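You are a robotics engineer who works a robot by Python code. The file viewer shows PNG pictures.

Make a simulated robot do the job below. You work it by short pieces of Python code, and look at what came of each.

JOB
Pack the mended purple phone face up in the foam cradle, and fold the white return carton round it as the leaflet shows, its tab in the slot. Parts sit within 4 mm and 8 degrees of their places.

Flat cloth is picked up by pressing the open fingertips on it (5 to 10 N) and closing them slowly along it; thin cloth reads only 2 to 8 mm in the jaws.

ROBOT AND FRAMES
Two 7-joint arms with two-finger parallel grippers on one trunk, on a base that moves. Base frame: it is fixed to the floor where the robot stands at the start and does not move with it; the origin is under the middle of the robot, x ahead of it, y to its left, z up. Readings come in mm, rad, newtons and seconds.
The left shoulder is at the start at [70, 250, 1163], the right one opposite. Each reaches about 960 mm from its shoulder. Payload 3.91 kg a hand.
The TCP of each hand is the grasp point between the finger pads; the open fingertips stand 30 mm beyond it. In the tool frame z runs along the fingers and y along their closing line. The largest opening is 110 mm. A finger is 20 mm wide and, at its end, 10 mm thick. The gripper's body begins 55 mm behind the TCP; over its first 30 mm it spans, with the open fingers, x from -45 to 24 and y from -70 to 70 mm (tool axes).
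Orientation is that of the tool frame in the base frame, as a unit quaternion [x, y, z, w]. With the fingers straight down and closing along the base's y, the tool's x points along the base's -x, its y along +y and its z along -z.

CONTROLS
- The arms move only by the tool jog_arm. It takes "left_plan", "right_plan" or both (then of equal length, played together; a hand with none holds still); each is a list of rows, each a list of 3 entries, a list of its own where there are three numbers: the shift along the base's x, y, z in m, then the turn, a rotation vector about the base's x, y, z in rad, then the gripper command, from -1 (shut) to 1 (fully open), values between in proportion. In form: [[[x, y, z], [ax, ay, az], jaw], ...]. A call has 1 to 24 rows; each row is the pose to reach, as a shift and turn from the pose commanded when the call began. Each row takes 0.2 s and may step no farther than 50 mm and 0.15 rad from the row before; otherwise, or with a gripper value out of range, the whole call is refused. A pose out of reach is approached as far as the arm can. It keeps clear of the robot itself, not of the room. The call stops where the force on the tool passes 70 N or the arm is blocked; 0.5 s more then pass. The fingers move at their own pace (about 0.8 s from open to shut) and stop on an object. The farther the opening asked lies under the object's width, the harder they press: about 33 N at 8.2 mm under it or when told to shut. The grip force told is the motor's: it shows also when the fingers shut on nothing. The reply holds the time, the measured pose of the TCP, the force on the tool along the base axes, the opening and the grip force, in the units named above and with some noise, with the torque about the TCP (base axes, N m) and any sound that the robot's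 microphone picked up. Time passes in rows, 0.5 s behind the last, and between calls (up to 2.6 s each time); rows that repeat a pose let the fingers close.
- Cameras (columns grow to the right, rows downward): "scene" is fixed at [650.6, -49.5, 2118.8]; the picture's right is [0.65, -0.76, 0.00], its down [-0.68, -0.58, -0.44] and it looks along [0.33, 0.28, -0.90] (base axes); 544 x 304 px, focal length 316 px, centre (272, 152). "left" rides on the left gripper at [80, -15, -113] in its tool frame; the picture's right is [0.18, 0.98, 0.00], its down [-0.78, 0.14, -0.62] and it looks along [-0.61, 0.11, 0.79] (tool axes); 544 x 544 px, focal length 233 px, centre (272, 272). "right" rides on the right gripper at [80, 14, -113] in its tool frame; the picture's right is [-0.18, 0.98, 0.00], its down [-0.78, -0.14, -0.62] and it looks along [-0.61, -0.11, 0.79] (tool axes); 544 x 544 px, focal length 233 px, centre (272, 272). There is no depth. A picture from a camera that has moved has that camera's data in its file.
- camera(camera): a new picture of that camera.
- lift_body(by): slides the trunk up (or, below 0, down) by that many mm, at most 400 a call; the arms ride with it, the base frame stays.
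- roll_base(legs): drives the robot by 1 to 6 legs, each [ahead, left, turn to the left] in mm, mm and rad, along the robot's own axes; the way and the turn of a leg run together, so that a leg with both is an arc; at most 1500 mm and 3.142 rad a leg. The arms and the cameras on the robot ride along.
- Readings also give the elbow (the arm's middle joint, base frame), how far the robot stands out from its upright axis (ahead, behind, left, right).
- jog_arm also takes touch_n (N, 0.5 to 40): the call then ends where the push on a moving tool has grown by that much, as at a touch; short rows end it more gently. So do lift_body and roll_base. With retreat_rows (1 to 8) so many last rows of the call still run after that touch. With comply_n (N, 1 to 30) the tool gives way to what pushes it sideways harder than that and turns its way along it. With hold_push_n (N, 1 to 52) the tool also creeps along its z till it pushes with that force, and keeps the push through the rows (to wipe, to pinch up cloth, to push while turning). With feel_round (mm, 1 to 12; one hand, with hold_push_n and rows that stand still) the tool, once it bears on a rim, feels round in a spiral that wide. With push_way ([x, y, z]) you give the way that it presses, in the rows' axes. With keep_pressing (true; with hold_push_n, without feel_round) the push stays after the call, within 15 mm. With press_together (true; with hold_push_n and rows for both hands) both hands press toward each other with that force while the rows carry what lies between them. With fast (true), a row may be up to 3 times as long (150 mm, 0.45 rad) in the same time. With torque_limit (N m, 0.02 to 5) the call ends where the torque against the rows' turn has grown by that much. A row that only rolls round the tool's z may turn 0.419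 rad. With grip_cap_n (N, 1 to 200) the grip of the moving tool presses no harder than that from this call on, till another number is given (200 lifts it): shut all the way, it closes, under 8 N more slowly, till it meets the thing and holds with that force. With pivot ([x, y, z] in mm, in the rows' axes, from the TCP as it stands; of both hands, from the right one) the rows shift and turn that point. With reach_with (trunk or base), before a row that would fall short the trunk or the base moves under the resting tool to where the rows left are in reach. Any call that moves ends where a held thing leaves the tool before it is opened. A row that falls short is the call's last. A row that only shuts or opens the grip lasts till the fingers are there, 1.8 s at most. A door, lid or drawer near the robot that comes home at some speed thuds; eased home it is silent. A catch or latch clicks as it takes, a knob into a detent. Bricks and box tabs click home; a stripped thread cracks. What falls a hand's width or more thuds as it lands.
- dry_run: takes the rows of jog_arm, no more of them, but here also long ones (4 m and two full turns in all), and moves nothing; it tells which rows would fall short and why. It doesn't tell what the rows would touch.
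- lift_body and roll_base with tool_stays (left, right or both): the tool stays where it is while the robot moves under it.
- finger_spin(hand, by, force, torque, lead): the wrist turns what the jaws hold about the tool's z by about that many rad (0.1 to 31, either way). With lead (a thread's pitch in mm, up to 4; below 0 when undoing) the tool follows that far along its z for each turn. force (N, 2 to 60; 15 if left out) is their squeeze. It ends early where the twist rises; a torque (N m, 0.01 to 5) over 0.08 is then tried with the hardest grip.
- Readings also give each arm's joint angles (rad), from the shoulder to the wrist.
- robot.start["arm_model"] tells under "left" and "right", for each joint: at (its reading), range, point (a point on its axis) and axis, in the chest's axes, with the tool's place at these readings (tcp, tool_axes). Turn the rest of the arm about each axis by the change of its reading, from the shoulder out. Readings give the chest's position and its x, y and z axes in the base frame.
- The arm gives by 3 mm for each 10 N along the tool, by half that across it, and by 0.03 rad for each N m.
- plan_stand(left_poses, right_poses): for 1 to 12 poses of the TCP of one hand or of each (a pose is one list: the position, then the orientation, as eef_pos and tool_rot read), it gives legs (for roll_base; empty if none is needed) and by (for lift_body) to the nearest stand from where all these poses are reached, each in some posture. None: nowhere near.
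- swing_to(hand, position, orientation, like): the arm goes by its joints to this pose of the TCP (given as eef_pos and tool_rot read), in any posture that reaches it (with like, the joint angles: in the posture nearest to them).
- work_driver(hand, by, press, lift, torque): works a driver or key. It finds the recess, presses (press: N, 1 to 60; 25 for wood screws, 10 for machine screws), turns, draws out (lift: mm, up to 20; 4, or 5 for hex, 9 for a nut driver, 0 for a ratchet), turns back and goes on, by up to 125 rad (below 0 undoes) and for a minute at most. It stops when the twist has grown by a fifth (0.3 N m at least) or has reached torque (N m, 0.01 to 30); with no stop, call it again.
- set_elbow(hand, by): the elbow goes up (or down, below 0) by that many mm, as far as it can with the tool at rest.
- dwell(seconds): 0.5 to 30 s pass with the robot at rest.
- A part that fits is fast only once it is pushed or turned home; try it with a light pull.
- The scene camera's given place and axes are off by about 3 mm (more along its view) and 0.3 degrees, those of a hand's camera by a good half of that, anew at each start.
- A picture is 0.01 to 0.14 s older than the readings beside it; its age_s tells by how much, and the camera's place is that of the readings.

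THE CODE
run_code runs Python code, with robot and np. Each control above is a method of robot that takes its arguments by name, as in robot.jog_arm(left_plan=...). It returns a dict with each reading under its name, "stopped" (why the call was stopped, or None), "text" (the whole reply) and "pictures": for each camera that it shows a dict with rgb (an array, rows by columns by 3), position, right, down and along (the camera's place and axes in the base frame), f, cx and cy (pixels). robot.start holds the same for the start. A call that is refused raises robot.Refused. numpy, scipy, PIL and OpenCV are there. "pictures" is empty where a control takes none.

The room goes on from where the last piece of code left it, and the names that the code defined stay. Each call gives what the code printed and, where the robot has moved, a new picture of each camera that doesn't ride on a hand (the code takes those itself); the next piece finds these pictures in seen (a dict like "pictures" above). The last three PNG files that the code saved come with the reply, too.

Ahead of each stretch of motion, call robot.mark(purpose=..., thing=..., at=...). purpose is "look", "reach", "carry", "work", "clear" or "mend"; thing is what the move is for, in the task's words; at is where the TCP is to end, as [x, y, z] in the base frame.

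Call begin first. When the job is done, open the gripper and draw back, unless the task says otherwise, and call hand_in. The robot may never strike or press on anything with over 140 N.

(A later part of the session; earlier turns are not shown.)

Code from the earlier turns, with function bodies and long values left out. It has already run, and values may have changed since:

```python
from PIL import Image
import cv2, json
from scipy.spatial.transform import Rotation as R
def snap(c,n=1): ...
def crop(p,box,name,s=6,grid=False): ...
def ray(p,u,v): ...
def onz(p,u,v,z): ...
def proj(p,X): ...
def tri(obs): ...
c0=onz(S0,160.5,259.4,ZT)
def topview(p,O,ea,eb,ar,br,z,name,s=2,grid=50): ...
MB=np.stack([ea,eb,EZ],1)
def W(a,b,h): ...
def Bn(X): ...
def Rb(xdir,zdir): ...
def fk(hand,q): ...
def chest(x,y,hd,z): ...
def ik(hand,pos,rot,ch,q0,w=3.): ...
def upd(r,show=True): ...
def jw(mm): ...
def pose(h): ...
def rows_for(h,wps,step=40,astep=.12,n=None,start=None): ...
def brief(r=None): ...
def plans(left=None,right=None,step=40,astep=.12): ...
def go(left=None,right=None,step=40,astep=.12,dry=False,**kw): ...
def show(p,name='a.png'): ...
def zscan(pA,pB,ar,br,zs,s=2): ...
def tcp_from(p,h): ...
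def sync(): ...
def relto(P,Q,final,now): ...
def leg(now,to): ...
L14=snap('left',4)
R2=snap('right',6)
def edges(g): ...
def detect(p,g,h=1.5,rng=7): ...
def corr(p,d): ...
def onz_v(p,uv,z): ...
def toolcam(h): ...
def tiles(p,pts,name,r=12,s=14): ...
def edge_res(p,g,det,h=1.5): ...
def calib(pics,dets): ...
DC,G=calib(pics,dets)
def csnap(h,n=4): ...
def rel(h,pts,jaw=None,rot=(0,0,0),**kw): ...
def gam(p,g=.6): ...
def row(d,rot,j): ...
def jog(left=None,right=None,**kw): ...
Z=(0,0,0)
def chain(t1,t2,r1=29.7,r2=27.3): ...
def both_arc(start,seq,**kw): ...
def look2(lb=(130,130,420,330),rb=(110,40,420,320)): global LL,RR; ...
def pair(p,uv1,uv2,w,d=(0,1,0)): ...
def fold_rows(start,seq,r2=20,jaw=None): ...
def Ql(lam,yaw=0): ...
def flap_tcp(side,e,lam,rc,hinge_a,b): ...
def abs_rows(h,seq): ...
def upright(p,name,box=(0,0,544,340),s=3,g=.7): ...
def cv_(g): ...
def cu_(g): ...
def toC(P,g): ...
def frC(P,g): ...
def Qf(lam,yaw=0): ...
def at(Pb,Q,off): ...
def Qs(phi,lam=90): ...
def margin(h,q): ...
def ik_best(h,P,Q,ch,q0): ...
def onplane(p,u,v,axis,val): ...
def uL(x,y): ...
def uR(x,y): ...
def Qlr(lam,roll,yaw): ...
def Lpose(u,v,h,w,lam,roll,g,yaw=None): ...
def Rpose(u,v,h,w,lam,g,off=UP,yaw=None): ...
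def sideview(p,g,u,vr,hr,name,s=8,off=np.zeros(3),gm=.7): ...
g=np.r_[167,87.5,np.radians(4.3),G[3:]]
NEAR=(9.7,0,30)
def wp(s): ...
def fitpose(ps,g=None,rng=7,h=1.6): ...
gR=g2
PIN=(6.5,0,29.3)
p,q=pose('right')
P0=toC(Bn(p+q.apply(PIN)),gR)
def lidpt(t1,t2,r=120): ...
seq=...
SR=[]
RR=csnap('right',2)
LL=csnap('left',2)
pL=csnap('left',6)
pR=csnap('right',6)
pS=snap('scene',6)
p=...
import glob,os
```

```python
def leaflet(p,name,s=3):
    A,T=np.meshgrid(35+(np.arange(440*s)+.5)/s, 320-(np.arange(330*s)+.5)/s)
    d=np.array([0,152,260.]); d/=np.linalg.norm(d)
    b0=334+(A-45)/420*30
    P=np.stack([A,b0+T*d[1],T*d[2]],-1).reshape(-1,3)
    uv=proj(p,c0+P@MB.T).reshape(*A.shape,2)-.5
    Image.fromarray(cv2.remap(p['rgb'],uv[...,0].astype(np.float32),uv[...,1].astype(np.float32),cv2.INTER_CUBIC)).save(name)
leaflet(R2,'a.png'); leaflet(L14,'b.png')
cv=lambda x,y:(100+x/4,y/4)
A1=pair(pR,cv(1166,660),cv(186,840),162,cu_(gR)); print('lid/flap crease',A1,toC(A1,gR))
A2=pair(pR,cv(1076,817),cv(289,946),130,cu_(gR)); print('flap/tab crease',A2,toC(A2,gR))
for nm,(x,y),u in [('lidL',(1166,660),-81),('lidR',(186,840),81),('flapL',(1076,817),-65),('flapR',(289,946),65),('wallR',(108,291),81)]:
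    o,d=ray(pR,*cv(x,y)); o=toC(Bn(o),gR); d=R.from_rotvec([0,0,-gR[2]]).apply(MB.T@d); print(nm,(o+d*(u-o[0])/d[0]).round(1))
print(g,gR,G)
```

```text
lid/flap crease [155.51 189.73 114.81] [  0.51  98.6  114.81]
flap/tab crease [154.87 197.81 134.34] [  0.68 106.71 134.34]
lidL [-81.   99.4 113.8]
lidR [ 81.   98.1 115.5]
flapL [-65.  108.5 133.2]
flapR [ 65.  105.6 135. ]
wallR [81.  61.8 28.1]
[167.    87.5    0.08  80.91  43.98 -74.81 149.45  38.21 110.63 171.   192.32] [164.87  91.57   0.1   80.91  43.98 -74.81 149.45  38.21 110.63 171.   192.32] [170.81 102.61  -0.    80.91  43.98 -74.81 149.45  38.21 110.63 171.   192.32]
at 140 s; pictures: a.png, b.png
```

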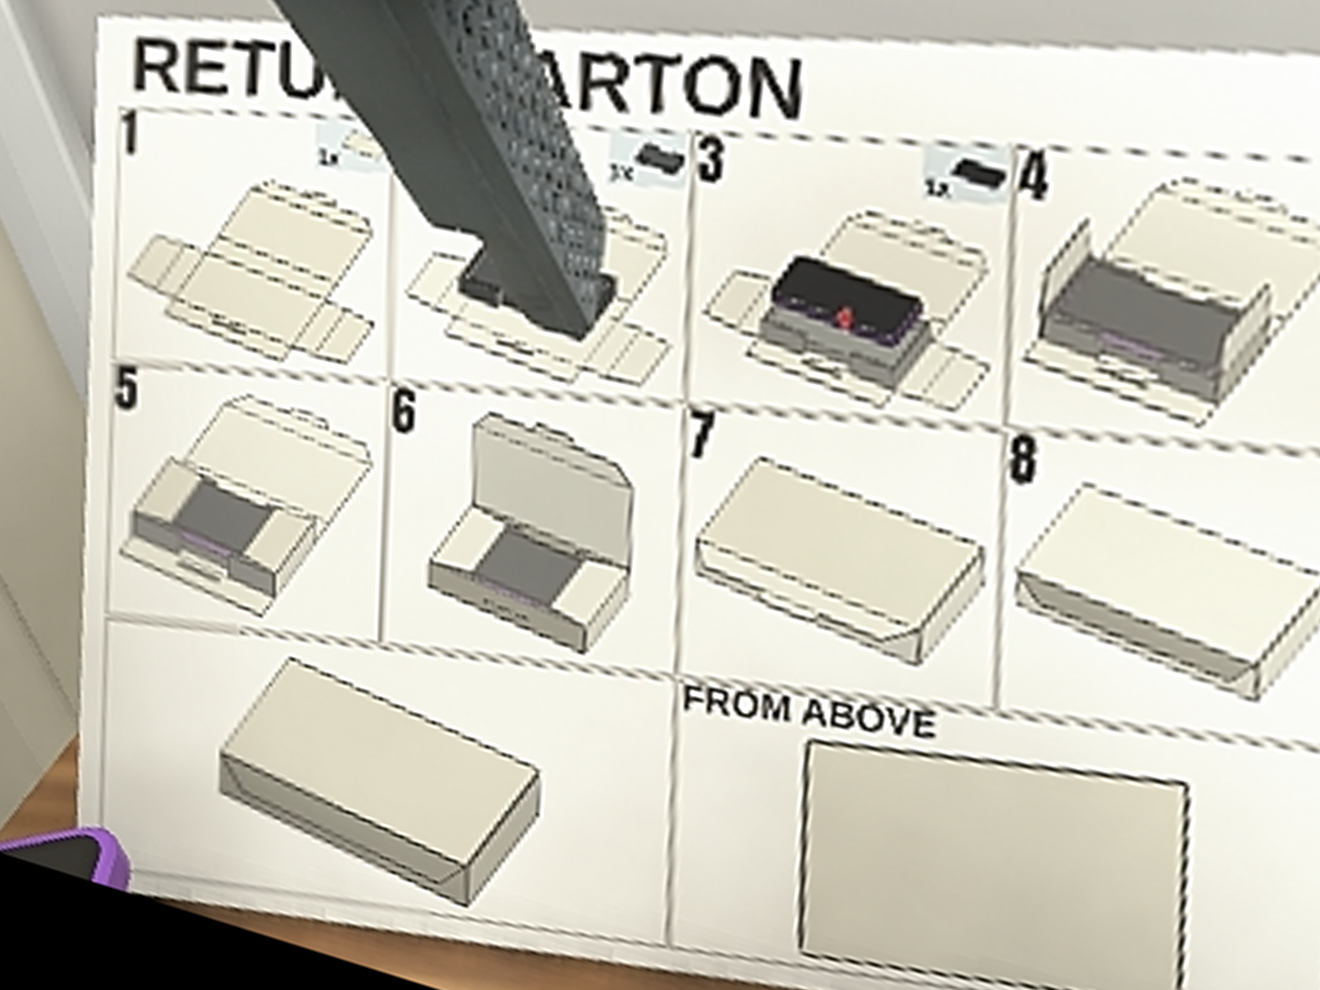

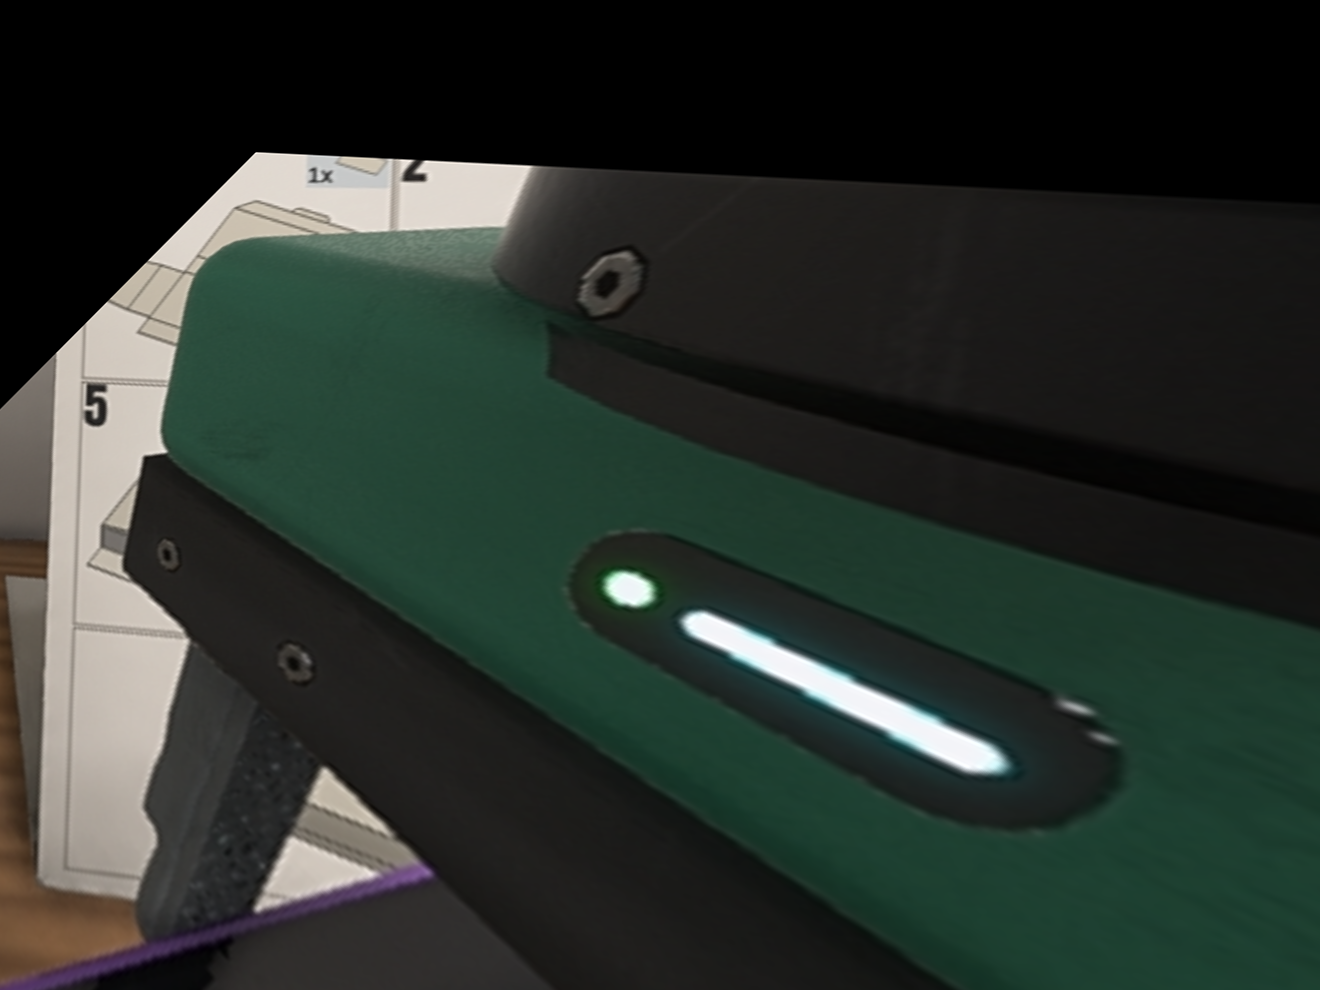

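```python
Rz=lambda d:R.from_rotvec([0,0,np.radians(d)])
gL=gR.copy(); gL[1]-=2.5
def Sp(ut,v,h,phi,w,g,lam=90):
    Q=Rz(np.degrees(g[2]))*Qs(phi,lam); return at(frC((ut,v,h),g),Q,(0,0,30)),Q,jw(w)
def tp(h,off,g=None):
    P,Q=pose(h); X=Bn(P+Q.apply(off)); return X if g is None else toC(X,g)
print('front corner',tp('left',(9.7,-40,30),gL),'rear',tp('left',(9.7,40,30),gL))
s1=Lpose(-69,-26,50,72,55,-8,gL); s2=Lpose(-80,-20,80,68,60,-8,gL)
s3=Sp(-96,55,112,75,50,gL,78); s4=Sp(-96,102.6,122.3,67.4,40,gL)
for s in (s1,s2,s3,s4):
    w=(s[2]+1)*55
    print(toC(s[0],gL),[toC(s[0]+MB.T@s[1].apply(o),gL).round(0).tolist() for o in [(9.7,-w/2-4,30),(9.7,w/2+10,30),(80,-15,-113)]])
go(left=[wp(s) for s in (s1,s2,s3,s4)],step=15,astep=.1,dry=True)
```

```text
front corner [-55.49 -33.92  29.85] rear [-56.01  45.12  17.53]
[-88.01  17.11  69.34] [[-69.0, -26.0, 50.0], [-69.0, 59.0, 38.0], [-226.0, 2.0, 71.0]]
[-101.13   20.89   97.88] [[-80.0, -20.0, 80.0], [-80.0, 61.0, 69.0], [-239.0, 4.0, 87.0]]
[-125.34   56.61  118.02] [[-98.0, 25.0, 110.0], [-98.0, 86.0, 94.0], [-253.0, 28.0, 69.0]]
[-126.   102.6  122.3] [[-96.0, 77.0, 123.0], [-96.0, 127.0, 102.0], [-239.0, 58.0, 54.0]]
13 rows; every row is in reach
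at 140 s; pictures: scene
```

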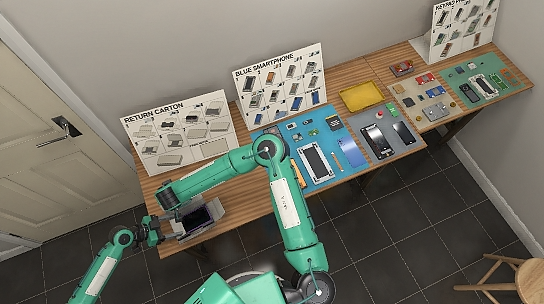

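```python
s1=Lpose(-60,-31,50,72,55,-8,gL); s2=Lpose(-76,-22,80,68,60,-8,gL)
robot.mark(purpose='reach',thing="carton's lid flap",at=W(*s4[0]).tolist())
r=go(left=[wp(s) for s in (s1,s2,s3,s4)],step=15,astep=.1)
pL=csnap('left',6); pR=csnap('right',6)
show(gam(pL,.7),'a.png'); show(gam(pR,.8),'b.png')
```

```text
t 142.7 stopped: None
left B [ 30.77 179.33 122.  ] x [0.034, -0.379, -0.925] z [0.995, 0.102, -0.006] F [-0.94  0.1   0.2 ] w 39.7 gf 0.1 q [ 0.43  0.76 -0.51  1.64  2.36 -1.04 -1.07]
right B [155.41 189.94 164.4 ] x [0.091, -0.861, -0.501] z [-0.048, 0.499, -0.865] F [-0.03  1.88 -0.1 ] w 41.0 gf 11.0 q [ 1.84  0.14 -1.96  1.76 -1.92  1.16 -1.51]
left joints allow a turn about the tool's z of : [2.094, -4.363]
at 143 s; pictures: scene, a.png, b.png
```

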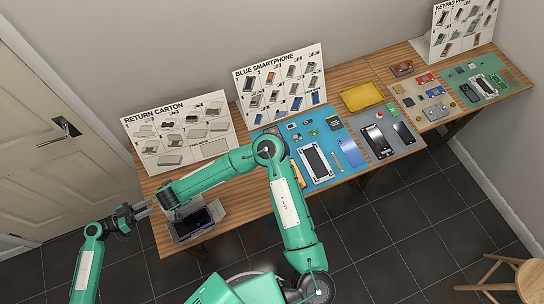

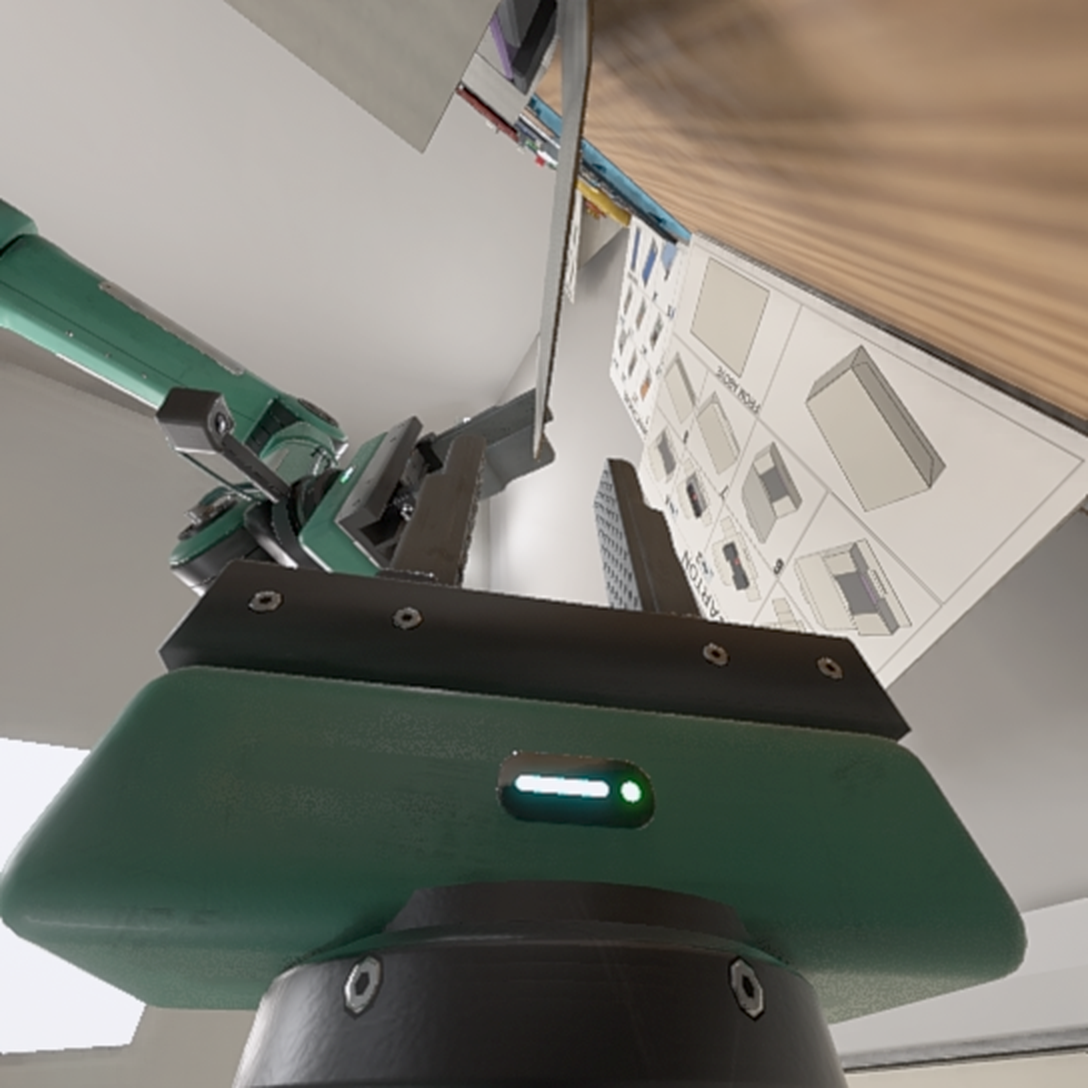

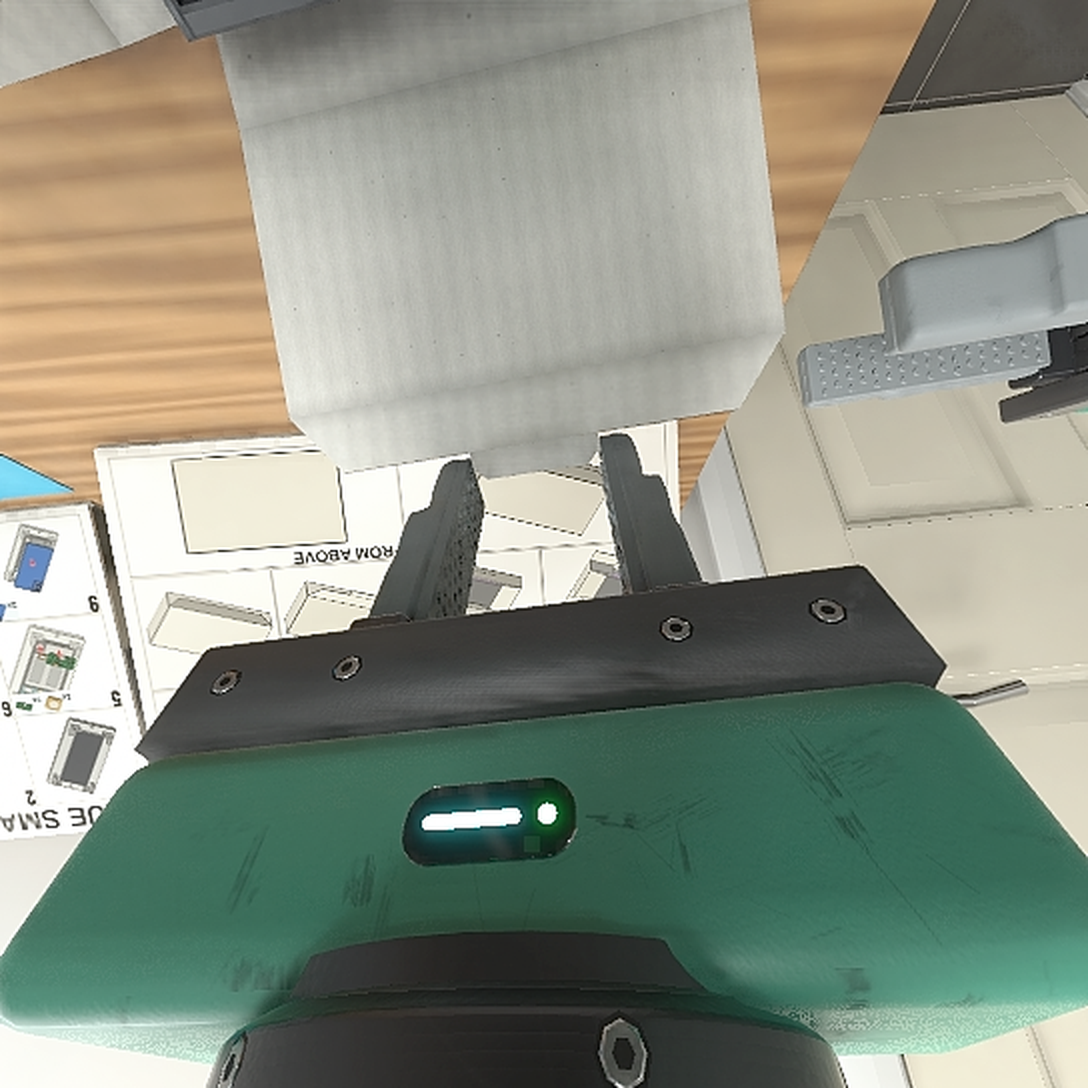

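```python
sync()
crop(gam(pL,.7),(220,150,340,260),'a.png',10,grid=10)
crop(gam(pR,.9),(100,0,480,260),'b.png',4,grid=20)
pS=snap('scene',8); crop(pS,(140,170,250,265),'c.png',10,grid=10)
```

```text
at 143 s; pictures: a.png, b.png, c.png
```

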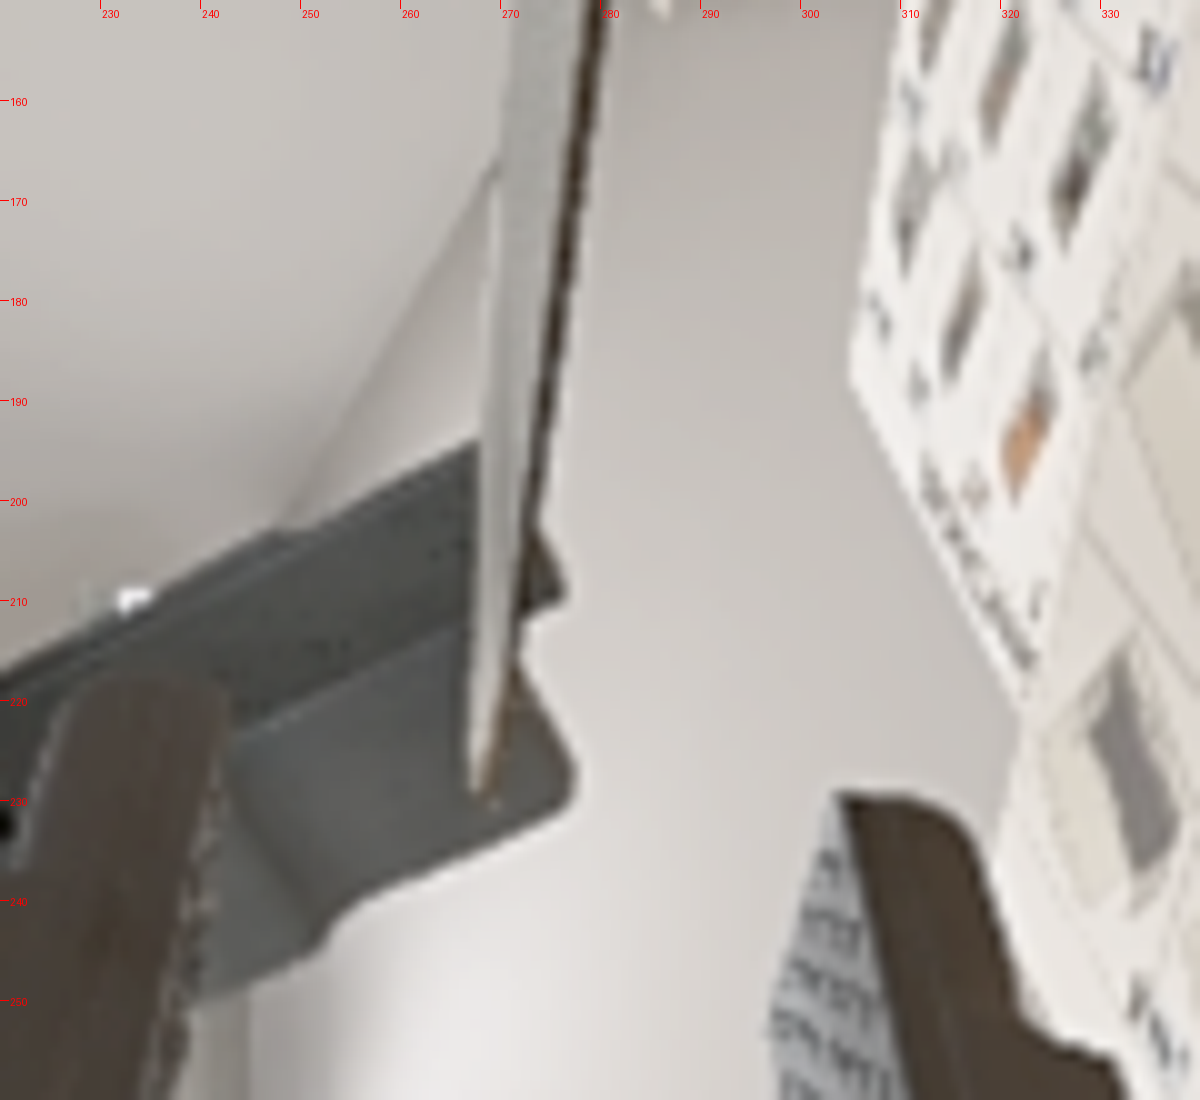

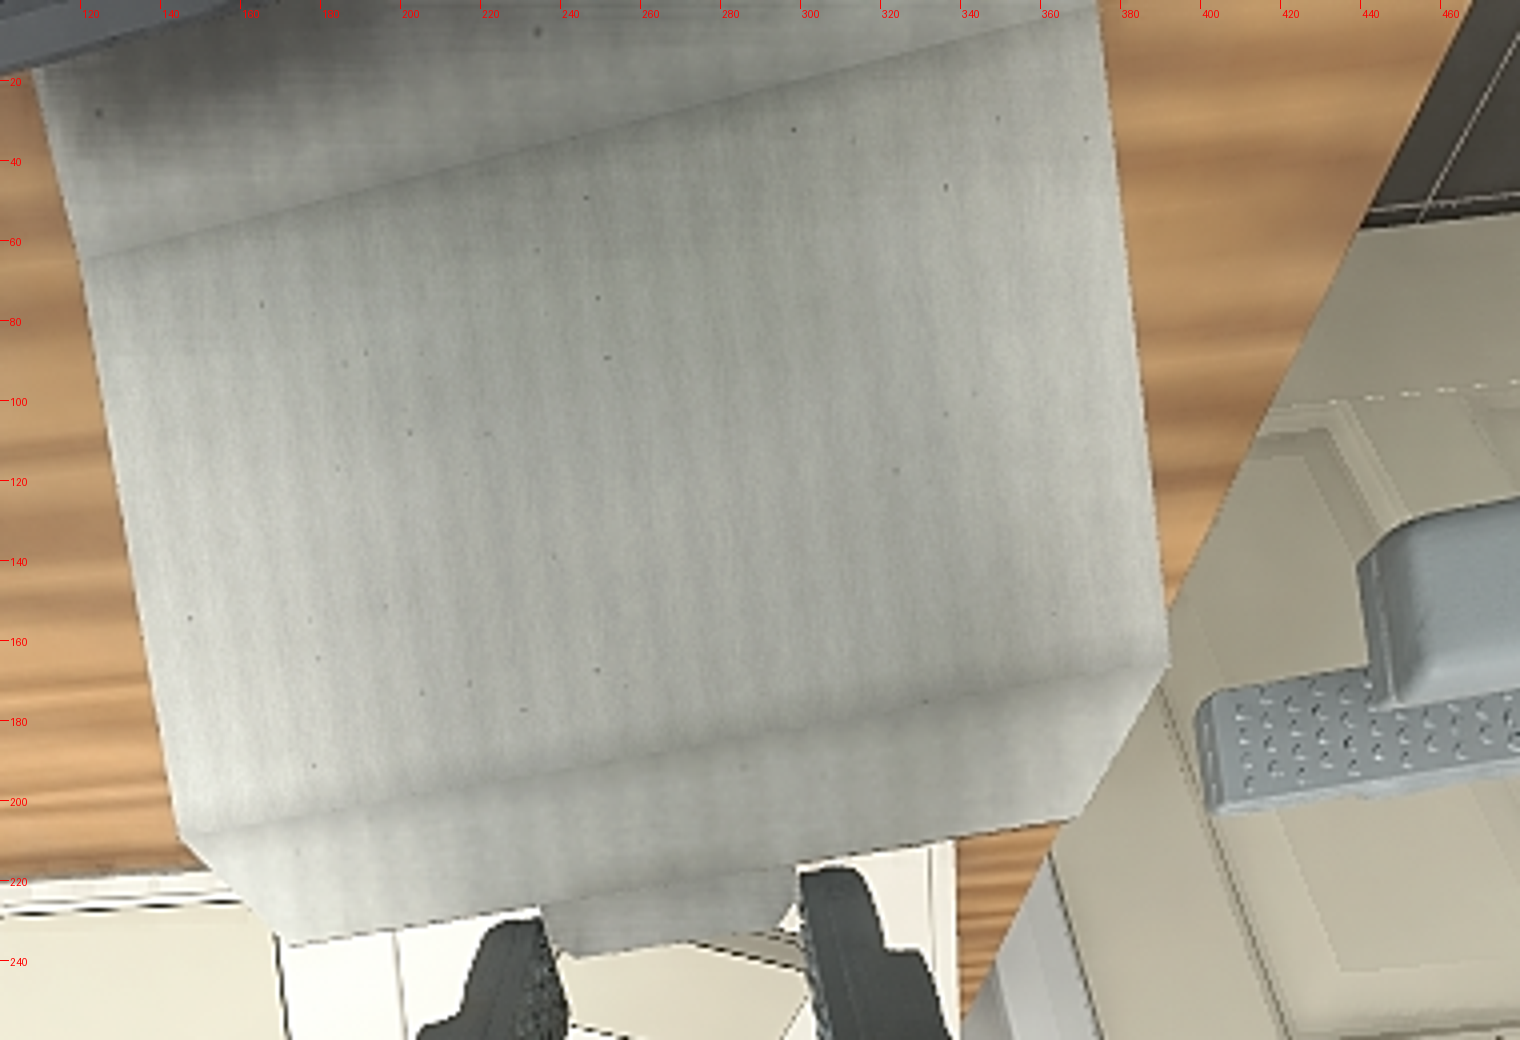

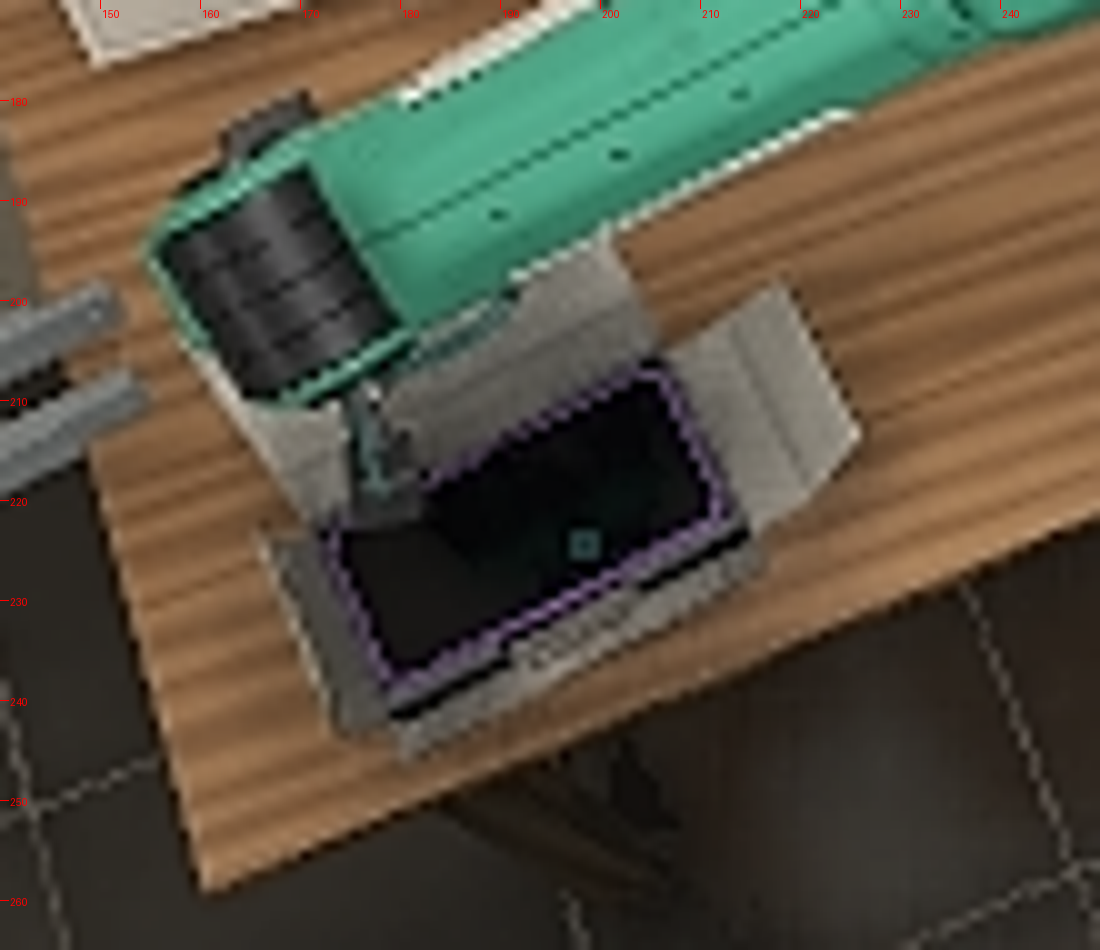

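```python
def onu(p,uv,u,g):
    o,d=ray(p,*uv); o=toC(Bn(o),g); d=R.from_rotvec([0,0,-g[2]]).apply(MB.T@d); return o+d*(u-o[0])/d[0]
def intool(h,Pb):
    P,Q=pose(h); return Q.inv().apply(W(*Pb)-P)
brief()
for nm,a,b,w in [('lid/flap',(1170,660),(181,839),162),('flap/tab',(1076,817),(289,946),130),('wall/lid',(1098,7),(81,259),162)]:
    A=pair(pR,cv(*a),cv(*b),w,cu_(gR)); print(nm,toC(A,gR),onu(pR,cv(*a),-w/2,gR),onu(pR,cv(*b),w/2,gR),'left tool',intool('left',A))
cl=lambda x,y:(220+x/10,150+y/10)
for nm,uv,u in [('lid edge',cl(595,20),-81),('corner',cl(520,600),-81),('flap end',cl(482,800),-65)]:
    X=onu(pL,uv,u,gL); print(nm,X,intool('left',frC(X,gL)))
P,Q=pose('left')
for o in [(9.7,20,30),(-9.7,20,30),(9.7,-20,30),(-9.7,-20,30)]:
    print(o,(proj(pR,P+Q.apply(o))-[100,0])*4)
P,Q=pose('right')
for o in [(9.7,20.5,30),(-9.7,20.5,30),(9.7,-20.5,30),(-9.7,-20.5,30)]:
    print(o,(proj(pL,P+Q.apply(o))-[220,150])*10)
for a,b in [(cl(520,600),cv(1170,660)),(cl(482,800),cv(1076,817))]:
    X,e=tri([(pL,*a),(pR,*b)]); print(toC(Bn(X),gL),e,intool('left',Bn(X)))
```

```text
t 142.7 stopped: None
left B [ 29.52 176.46 119.98] x [0.035, -0.379, -0.925] z [0.995, 0.1, -0.003] F [-0.94  0.1   0.2 ] w 39.7 gf 0.1 q [ 0.43  0.76 -0.51  1.64  2.36 -1.04 -1.07]
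right B [154.35 190.82 166.57] x [0.087, -0.861, -0.501] z [-0.05, 0.498, -0.866] F [-0.03  1.88 -0.1 ] w 41.0 gf 11.0 q [ 1.84  0.14 -1.96  1.76 -1.92  1.16 -1.51]
lid/flap [ -0.58  96.88 115.03] [-81.    95.82 115.95] [ 81.    97.6  114.41] left tool [  4.6    0.74 125.62]
flap/tab [ -0.35 106.14 133.67] [-65.   105.28 134.34] [ 65.   106.65 133.25] left tool [-16.17   2.2  125.78]
wall/lid [-1.05 55.74 29.94] [-81.    54.94  33.15] [81.   56.16 27.68] left tool [ 98.93  -4.93 125.46]
lid edge [-81.    77.74  74.8 ] [50.3  -3.89 45.09]
corner [-81.    93.93 108.67] [12.82 -1.81 44.97]
flap end [-65.   104.31 130.68] [-11.55  -0.6   60.89]
(9.7, 20, 30) [1209.76  666.3 ]
(-9.7, 20, 30) [1225.33  779.03]
(9.7, -20, 30) [1349.88  529.44]
(-9.7, -20, 30) [1370.72  679.75]
(9.7, 20.5, 30) [498.86 651.67]
(-9.7, 20.5, 30) [585.49 807.15]
(9.7, -20.5, 30) [500.53 499.83]
(-9.7, -20.5, 30) [576.89 642.84]
[-79.33  96.56 112.8 ] [np.float64(3.8625175367597517), np.float64(3.862517536759705)] [ 7.99 -0.95 46.62]
[-63.33 105.8  133.51] [np.float64(2.0648594315632383), np.float64(2.064859431563052)] [-14.74  -0.3   62.54]
at 143 s; pictures: none, as the robot has not moved
```

```python
P,Q=pose('left'); M=MB.T@Q.as_matrix()
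d=lambda z:M@np.array([-.5,-1,z]); ro=np.array(cu_(gL))*np.radians(-3)
robot.mark(purpose='reach',thing="carton's lid flap",at=(P+MB@d(55)).tolist())
r=jog([row(d(16),ro/2,jw(30)),row(d(34),ro,jw(22)),row(d(48),ro,jw(16)),row(d(55),ro,jw(13)),row(d(55),ro,jw(13)),row(d(55),ro,-1),row(d(55),ro,-1)])
pL=csnap('left',6); pR=csnap('right',6)
show(gam(pL,.7),'a.png'); crop(gam(pR,.9),(100,0,480,280),'b.png',4,grid=20); sync(); brief()
```

```text
t 144.6 stopped: None
left B [ 84.24 182.92 122.1 ] x [0.035, -0.424, -0.905] z [0.995, 0.101, -0.008] F [ 1.21  0.71 -0.2 ] w 1.3 gf 32.7 q [ 0.48  0.69 -0.6   1.67  2.29 -0.95 -0.97]
right B [155.18 189.94 164.5 ] x [0.09, -0.861, -0.501] z [-0.046, 0.499, -0.866] F [-2.24 -0.43  0.  ] w 41.0 gf 10.5 q [ 1.84  0.14 -1.96  1.75 -1.92  1.17 -1.51]
left_mean force : [0.37, -0.21, -0.1]
right_mean force : [-0.24, 0.42, 0.44]
left joints allow a turn about the tool's z of : [2.269, -4.363]
t 144.6 stopped: None
left B [ 84.12 182.12 122.81] x [0.036, -0.425, -0.904] z [0.995, 0.1, -0.007] F [ 1.21  0.71 -0.2 ] w 1.3 gf 32.7 q [ 0.48  0.69 -0.6   1.67  2.29 -0.95 -0.97]
right B [154.17 190.79 166.61] x [0.087, -0.861, -0.5] z [-0.047, 0.498, -0.866] F [-2.24 -0.43  0.  ] w 41.0 gf 10.5 q [ 1.84  0.14 -1.96  1.75 -1.92  1.17 -1.51]
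at 145 s; pictures: scene, a.png, b.png
```

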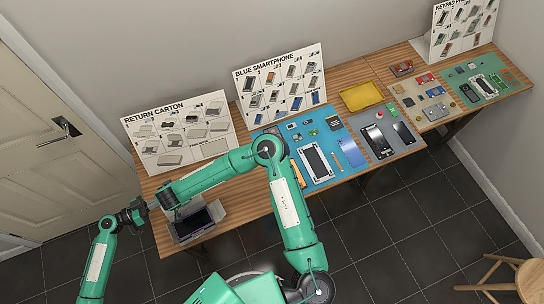

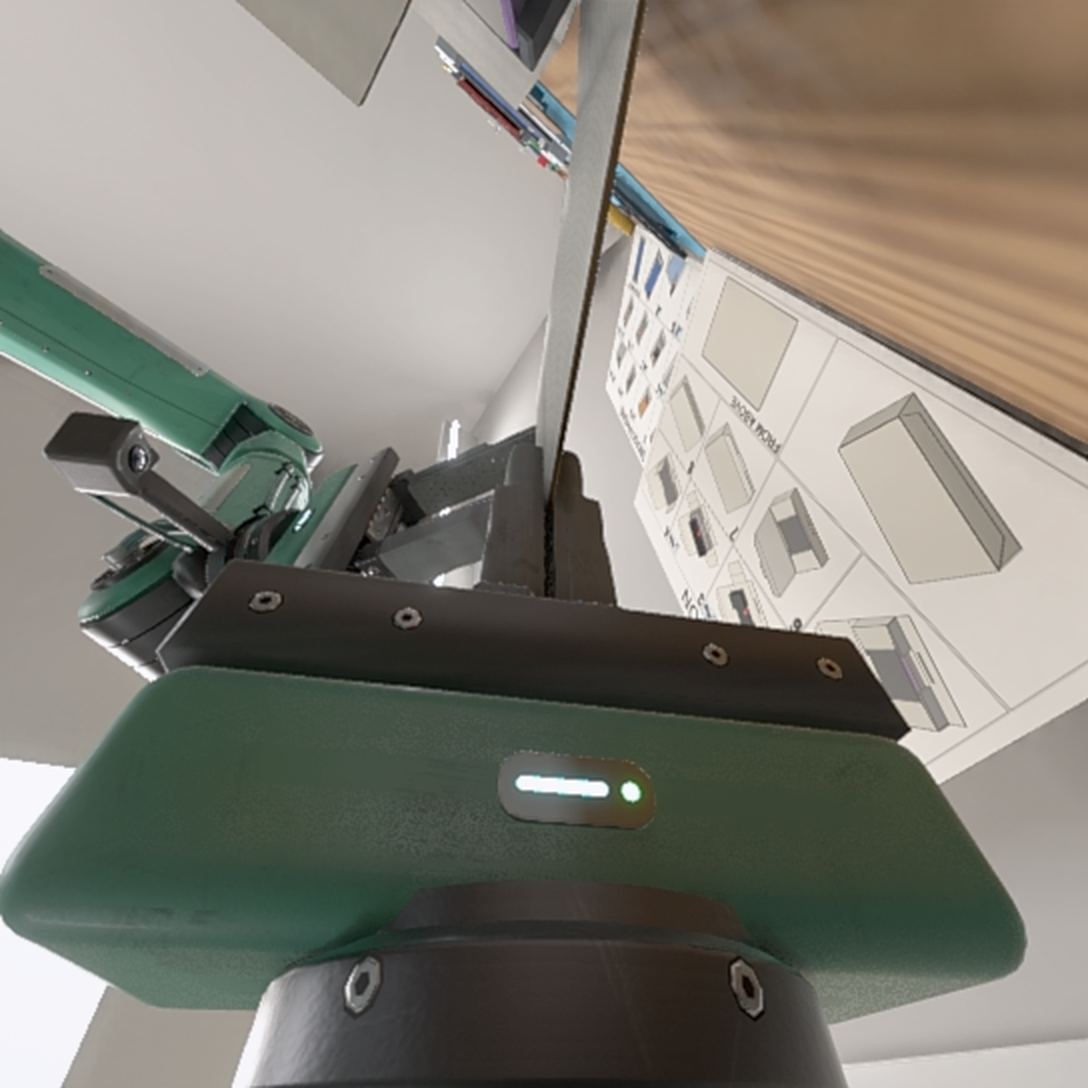

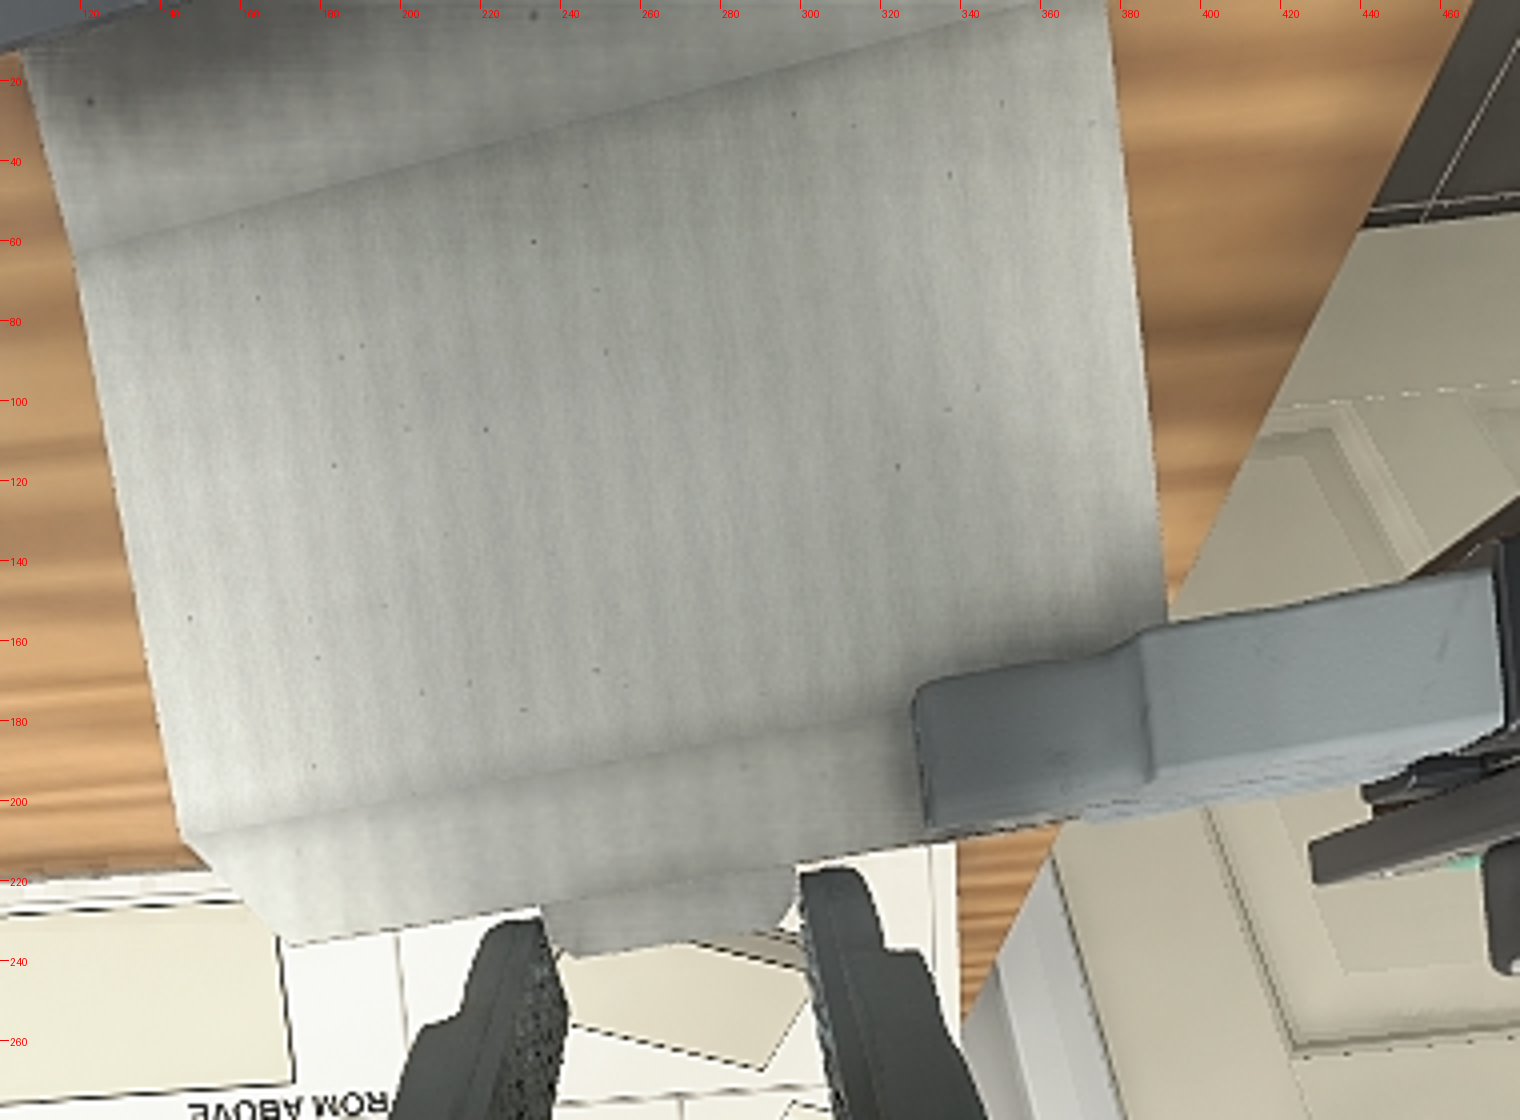

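```python
def Kc():
    P,Q=pose('left'); K=Bn(P+Q.apply((-11.3,0,70.5))); M=MB.T@Q.as_matrix(); return K,-M[:,0],-M[:,1]
K,es,en=Kc(); print(K,es,en,'in right tool',intool('right',K))
N=tp('right',NEAR); print('NEAR s,n',(N-K)@es,(N-K)@en)
P,Q=pose('right')
for p in (pR,pR['raw']):
    print([((proj(p,P+Q.apply(o))-[100,0])*4).round(0).tolist() for o in [(9.7,20.5,30),(9.7,-20.5,30)]], [((proj(p,W(*(K+np.array(cu_(gL))*uu)))-[100,0])*4).round(0).tolist() for uu in (-65,-20.5,20.5,65)])
print(MB.T@Q.as_matrix())
```

```text
[153.86 193.98 132.5 ] [-0.04  0.43  0.9 ] [ 0.09 -0.9   0.43] in right tool [14.28  0.09 31.14]
NEAR s,n 4.415143312555407 -1.6770259836352825
[[793.0, 875.0], [544.0, 916.0]] [[1081.0, 797.0], [789.0, 846.0], [538.0, 888.0], [281.0, 930.0]]
[[799.0, 881.0], [559.0, 920.0]] [[1076.0, 806.0], [796.0, 853.0], [553.0, 893.0], [305.0, 934.0]]
[[ 0.09 -1.   -0.05]
 [-0.86 -0.1   0.5 ]
 [-0.5  -0.   -0.87]]
at 145 s; pictures: none, as the robot has not moved
```

```python
P,Q=pose('right'); MR=MB.T@Q.as_matrix(); xr,er=MR[:,0],-MR[:,2]
d0=-1.5*es+.3*en     # from the near corner now to the crease
sn=lambda s,n:d0+s*es+n*en
xe=lambda x,e:d0+x*xr+e*er
rows=[row(Z,Z,jw(49)),row(sn(2.5,-4),Z,jw(49)),row(sn(4,-11),Z,jw(49)),row(sn(4,-16),Z,jw(49)),row(sn(4,-17),Z,jw(40)),row(sn(4,-17),Z,jw(13))]
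rows+=[row(d_,Z,jw(13)) for d_ in [sn(4,-11),sn(4,-6),sn(4,-2),sn(3.8,2),xe(0,6.5),xe(3,6.7),xe(6,6.7),xe(9,6.4),xe(12,5.5),xe(15,4.2),xe(18,2.8),xe(21,1.2),xe(21,1.2),xe(21,1.2),xe(21,1.2)]]
robot.mark(purpose='work',thing="carton's tab",at=(P+MB@xe(21,1.2)).tolist())
r=jog(None,rows)
pL=csnap('left',6); pR=csnap('right',6)
crop(gam(pL,.5),(200,180,330,300),'a.png',9,grid=10); crop(gam(pR,.9),(100,100,480,330),'b.png',4,grid=20); sync(); brief()
```

```text
t 149.6 stopped: None
left B [ 84.06 182.61 121.6 ] x [0.033, -0.424, -0.905] z [0.995, 0.098, -0.009] F [-0.94  0.1  -0.3 ] w 1.3 gf 33.3 q [ 0.48  0.69 -0.6   1.66  2.29 -0.95 -0.97]
right B [159.37 170.95 152.7 ] x [0.086, -0.861, -0.501] z [-0.05, 0.499, -0.865] F [ 0.27 -0.09  1.7 ] w 12.9 gf 0.2 q [ 1.83  0.14 -1.97  1.81 -1.96  1.18 -1.45]
left_mean force : [-0.78, -0.47, -0.39]
right_mean force : [0.22, 0.67, 2.54]
right joints allow a turn about the tool's z of : [5.236, -1.571]
t 149.6 stopped: None
left B [ 83.94 181.78 122.26] x [0.034, -0.426, -0.904] z [0.995, 0.098, -0.009] F [-0.94  0.1  -0.3 ] w 1.3 gf 33.3 q [ 0.48  0.69 -0.6   1.66  2.29 -0.95 -0.97]
right B [158.75 170.94 155.3 ] x [0.084, -0.862, -0.501] z [-0.049, 0.498, -0.866] F [ 0.27 -0.09  1.7 ] w 12.9 gf 0.2 q [ 1.83  0.14 -1.97  1.81 -1.96  1.18 -1.45]
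at 150 s; pictures: scene, a.png, b.png
```

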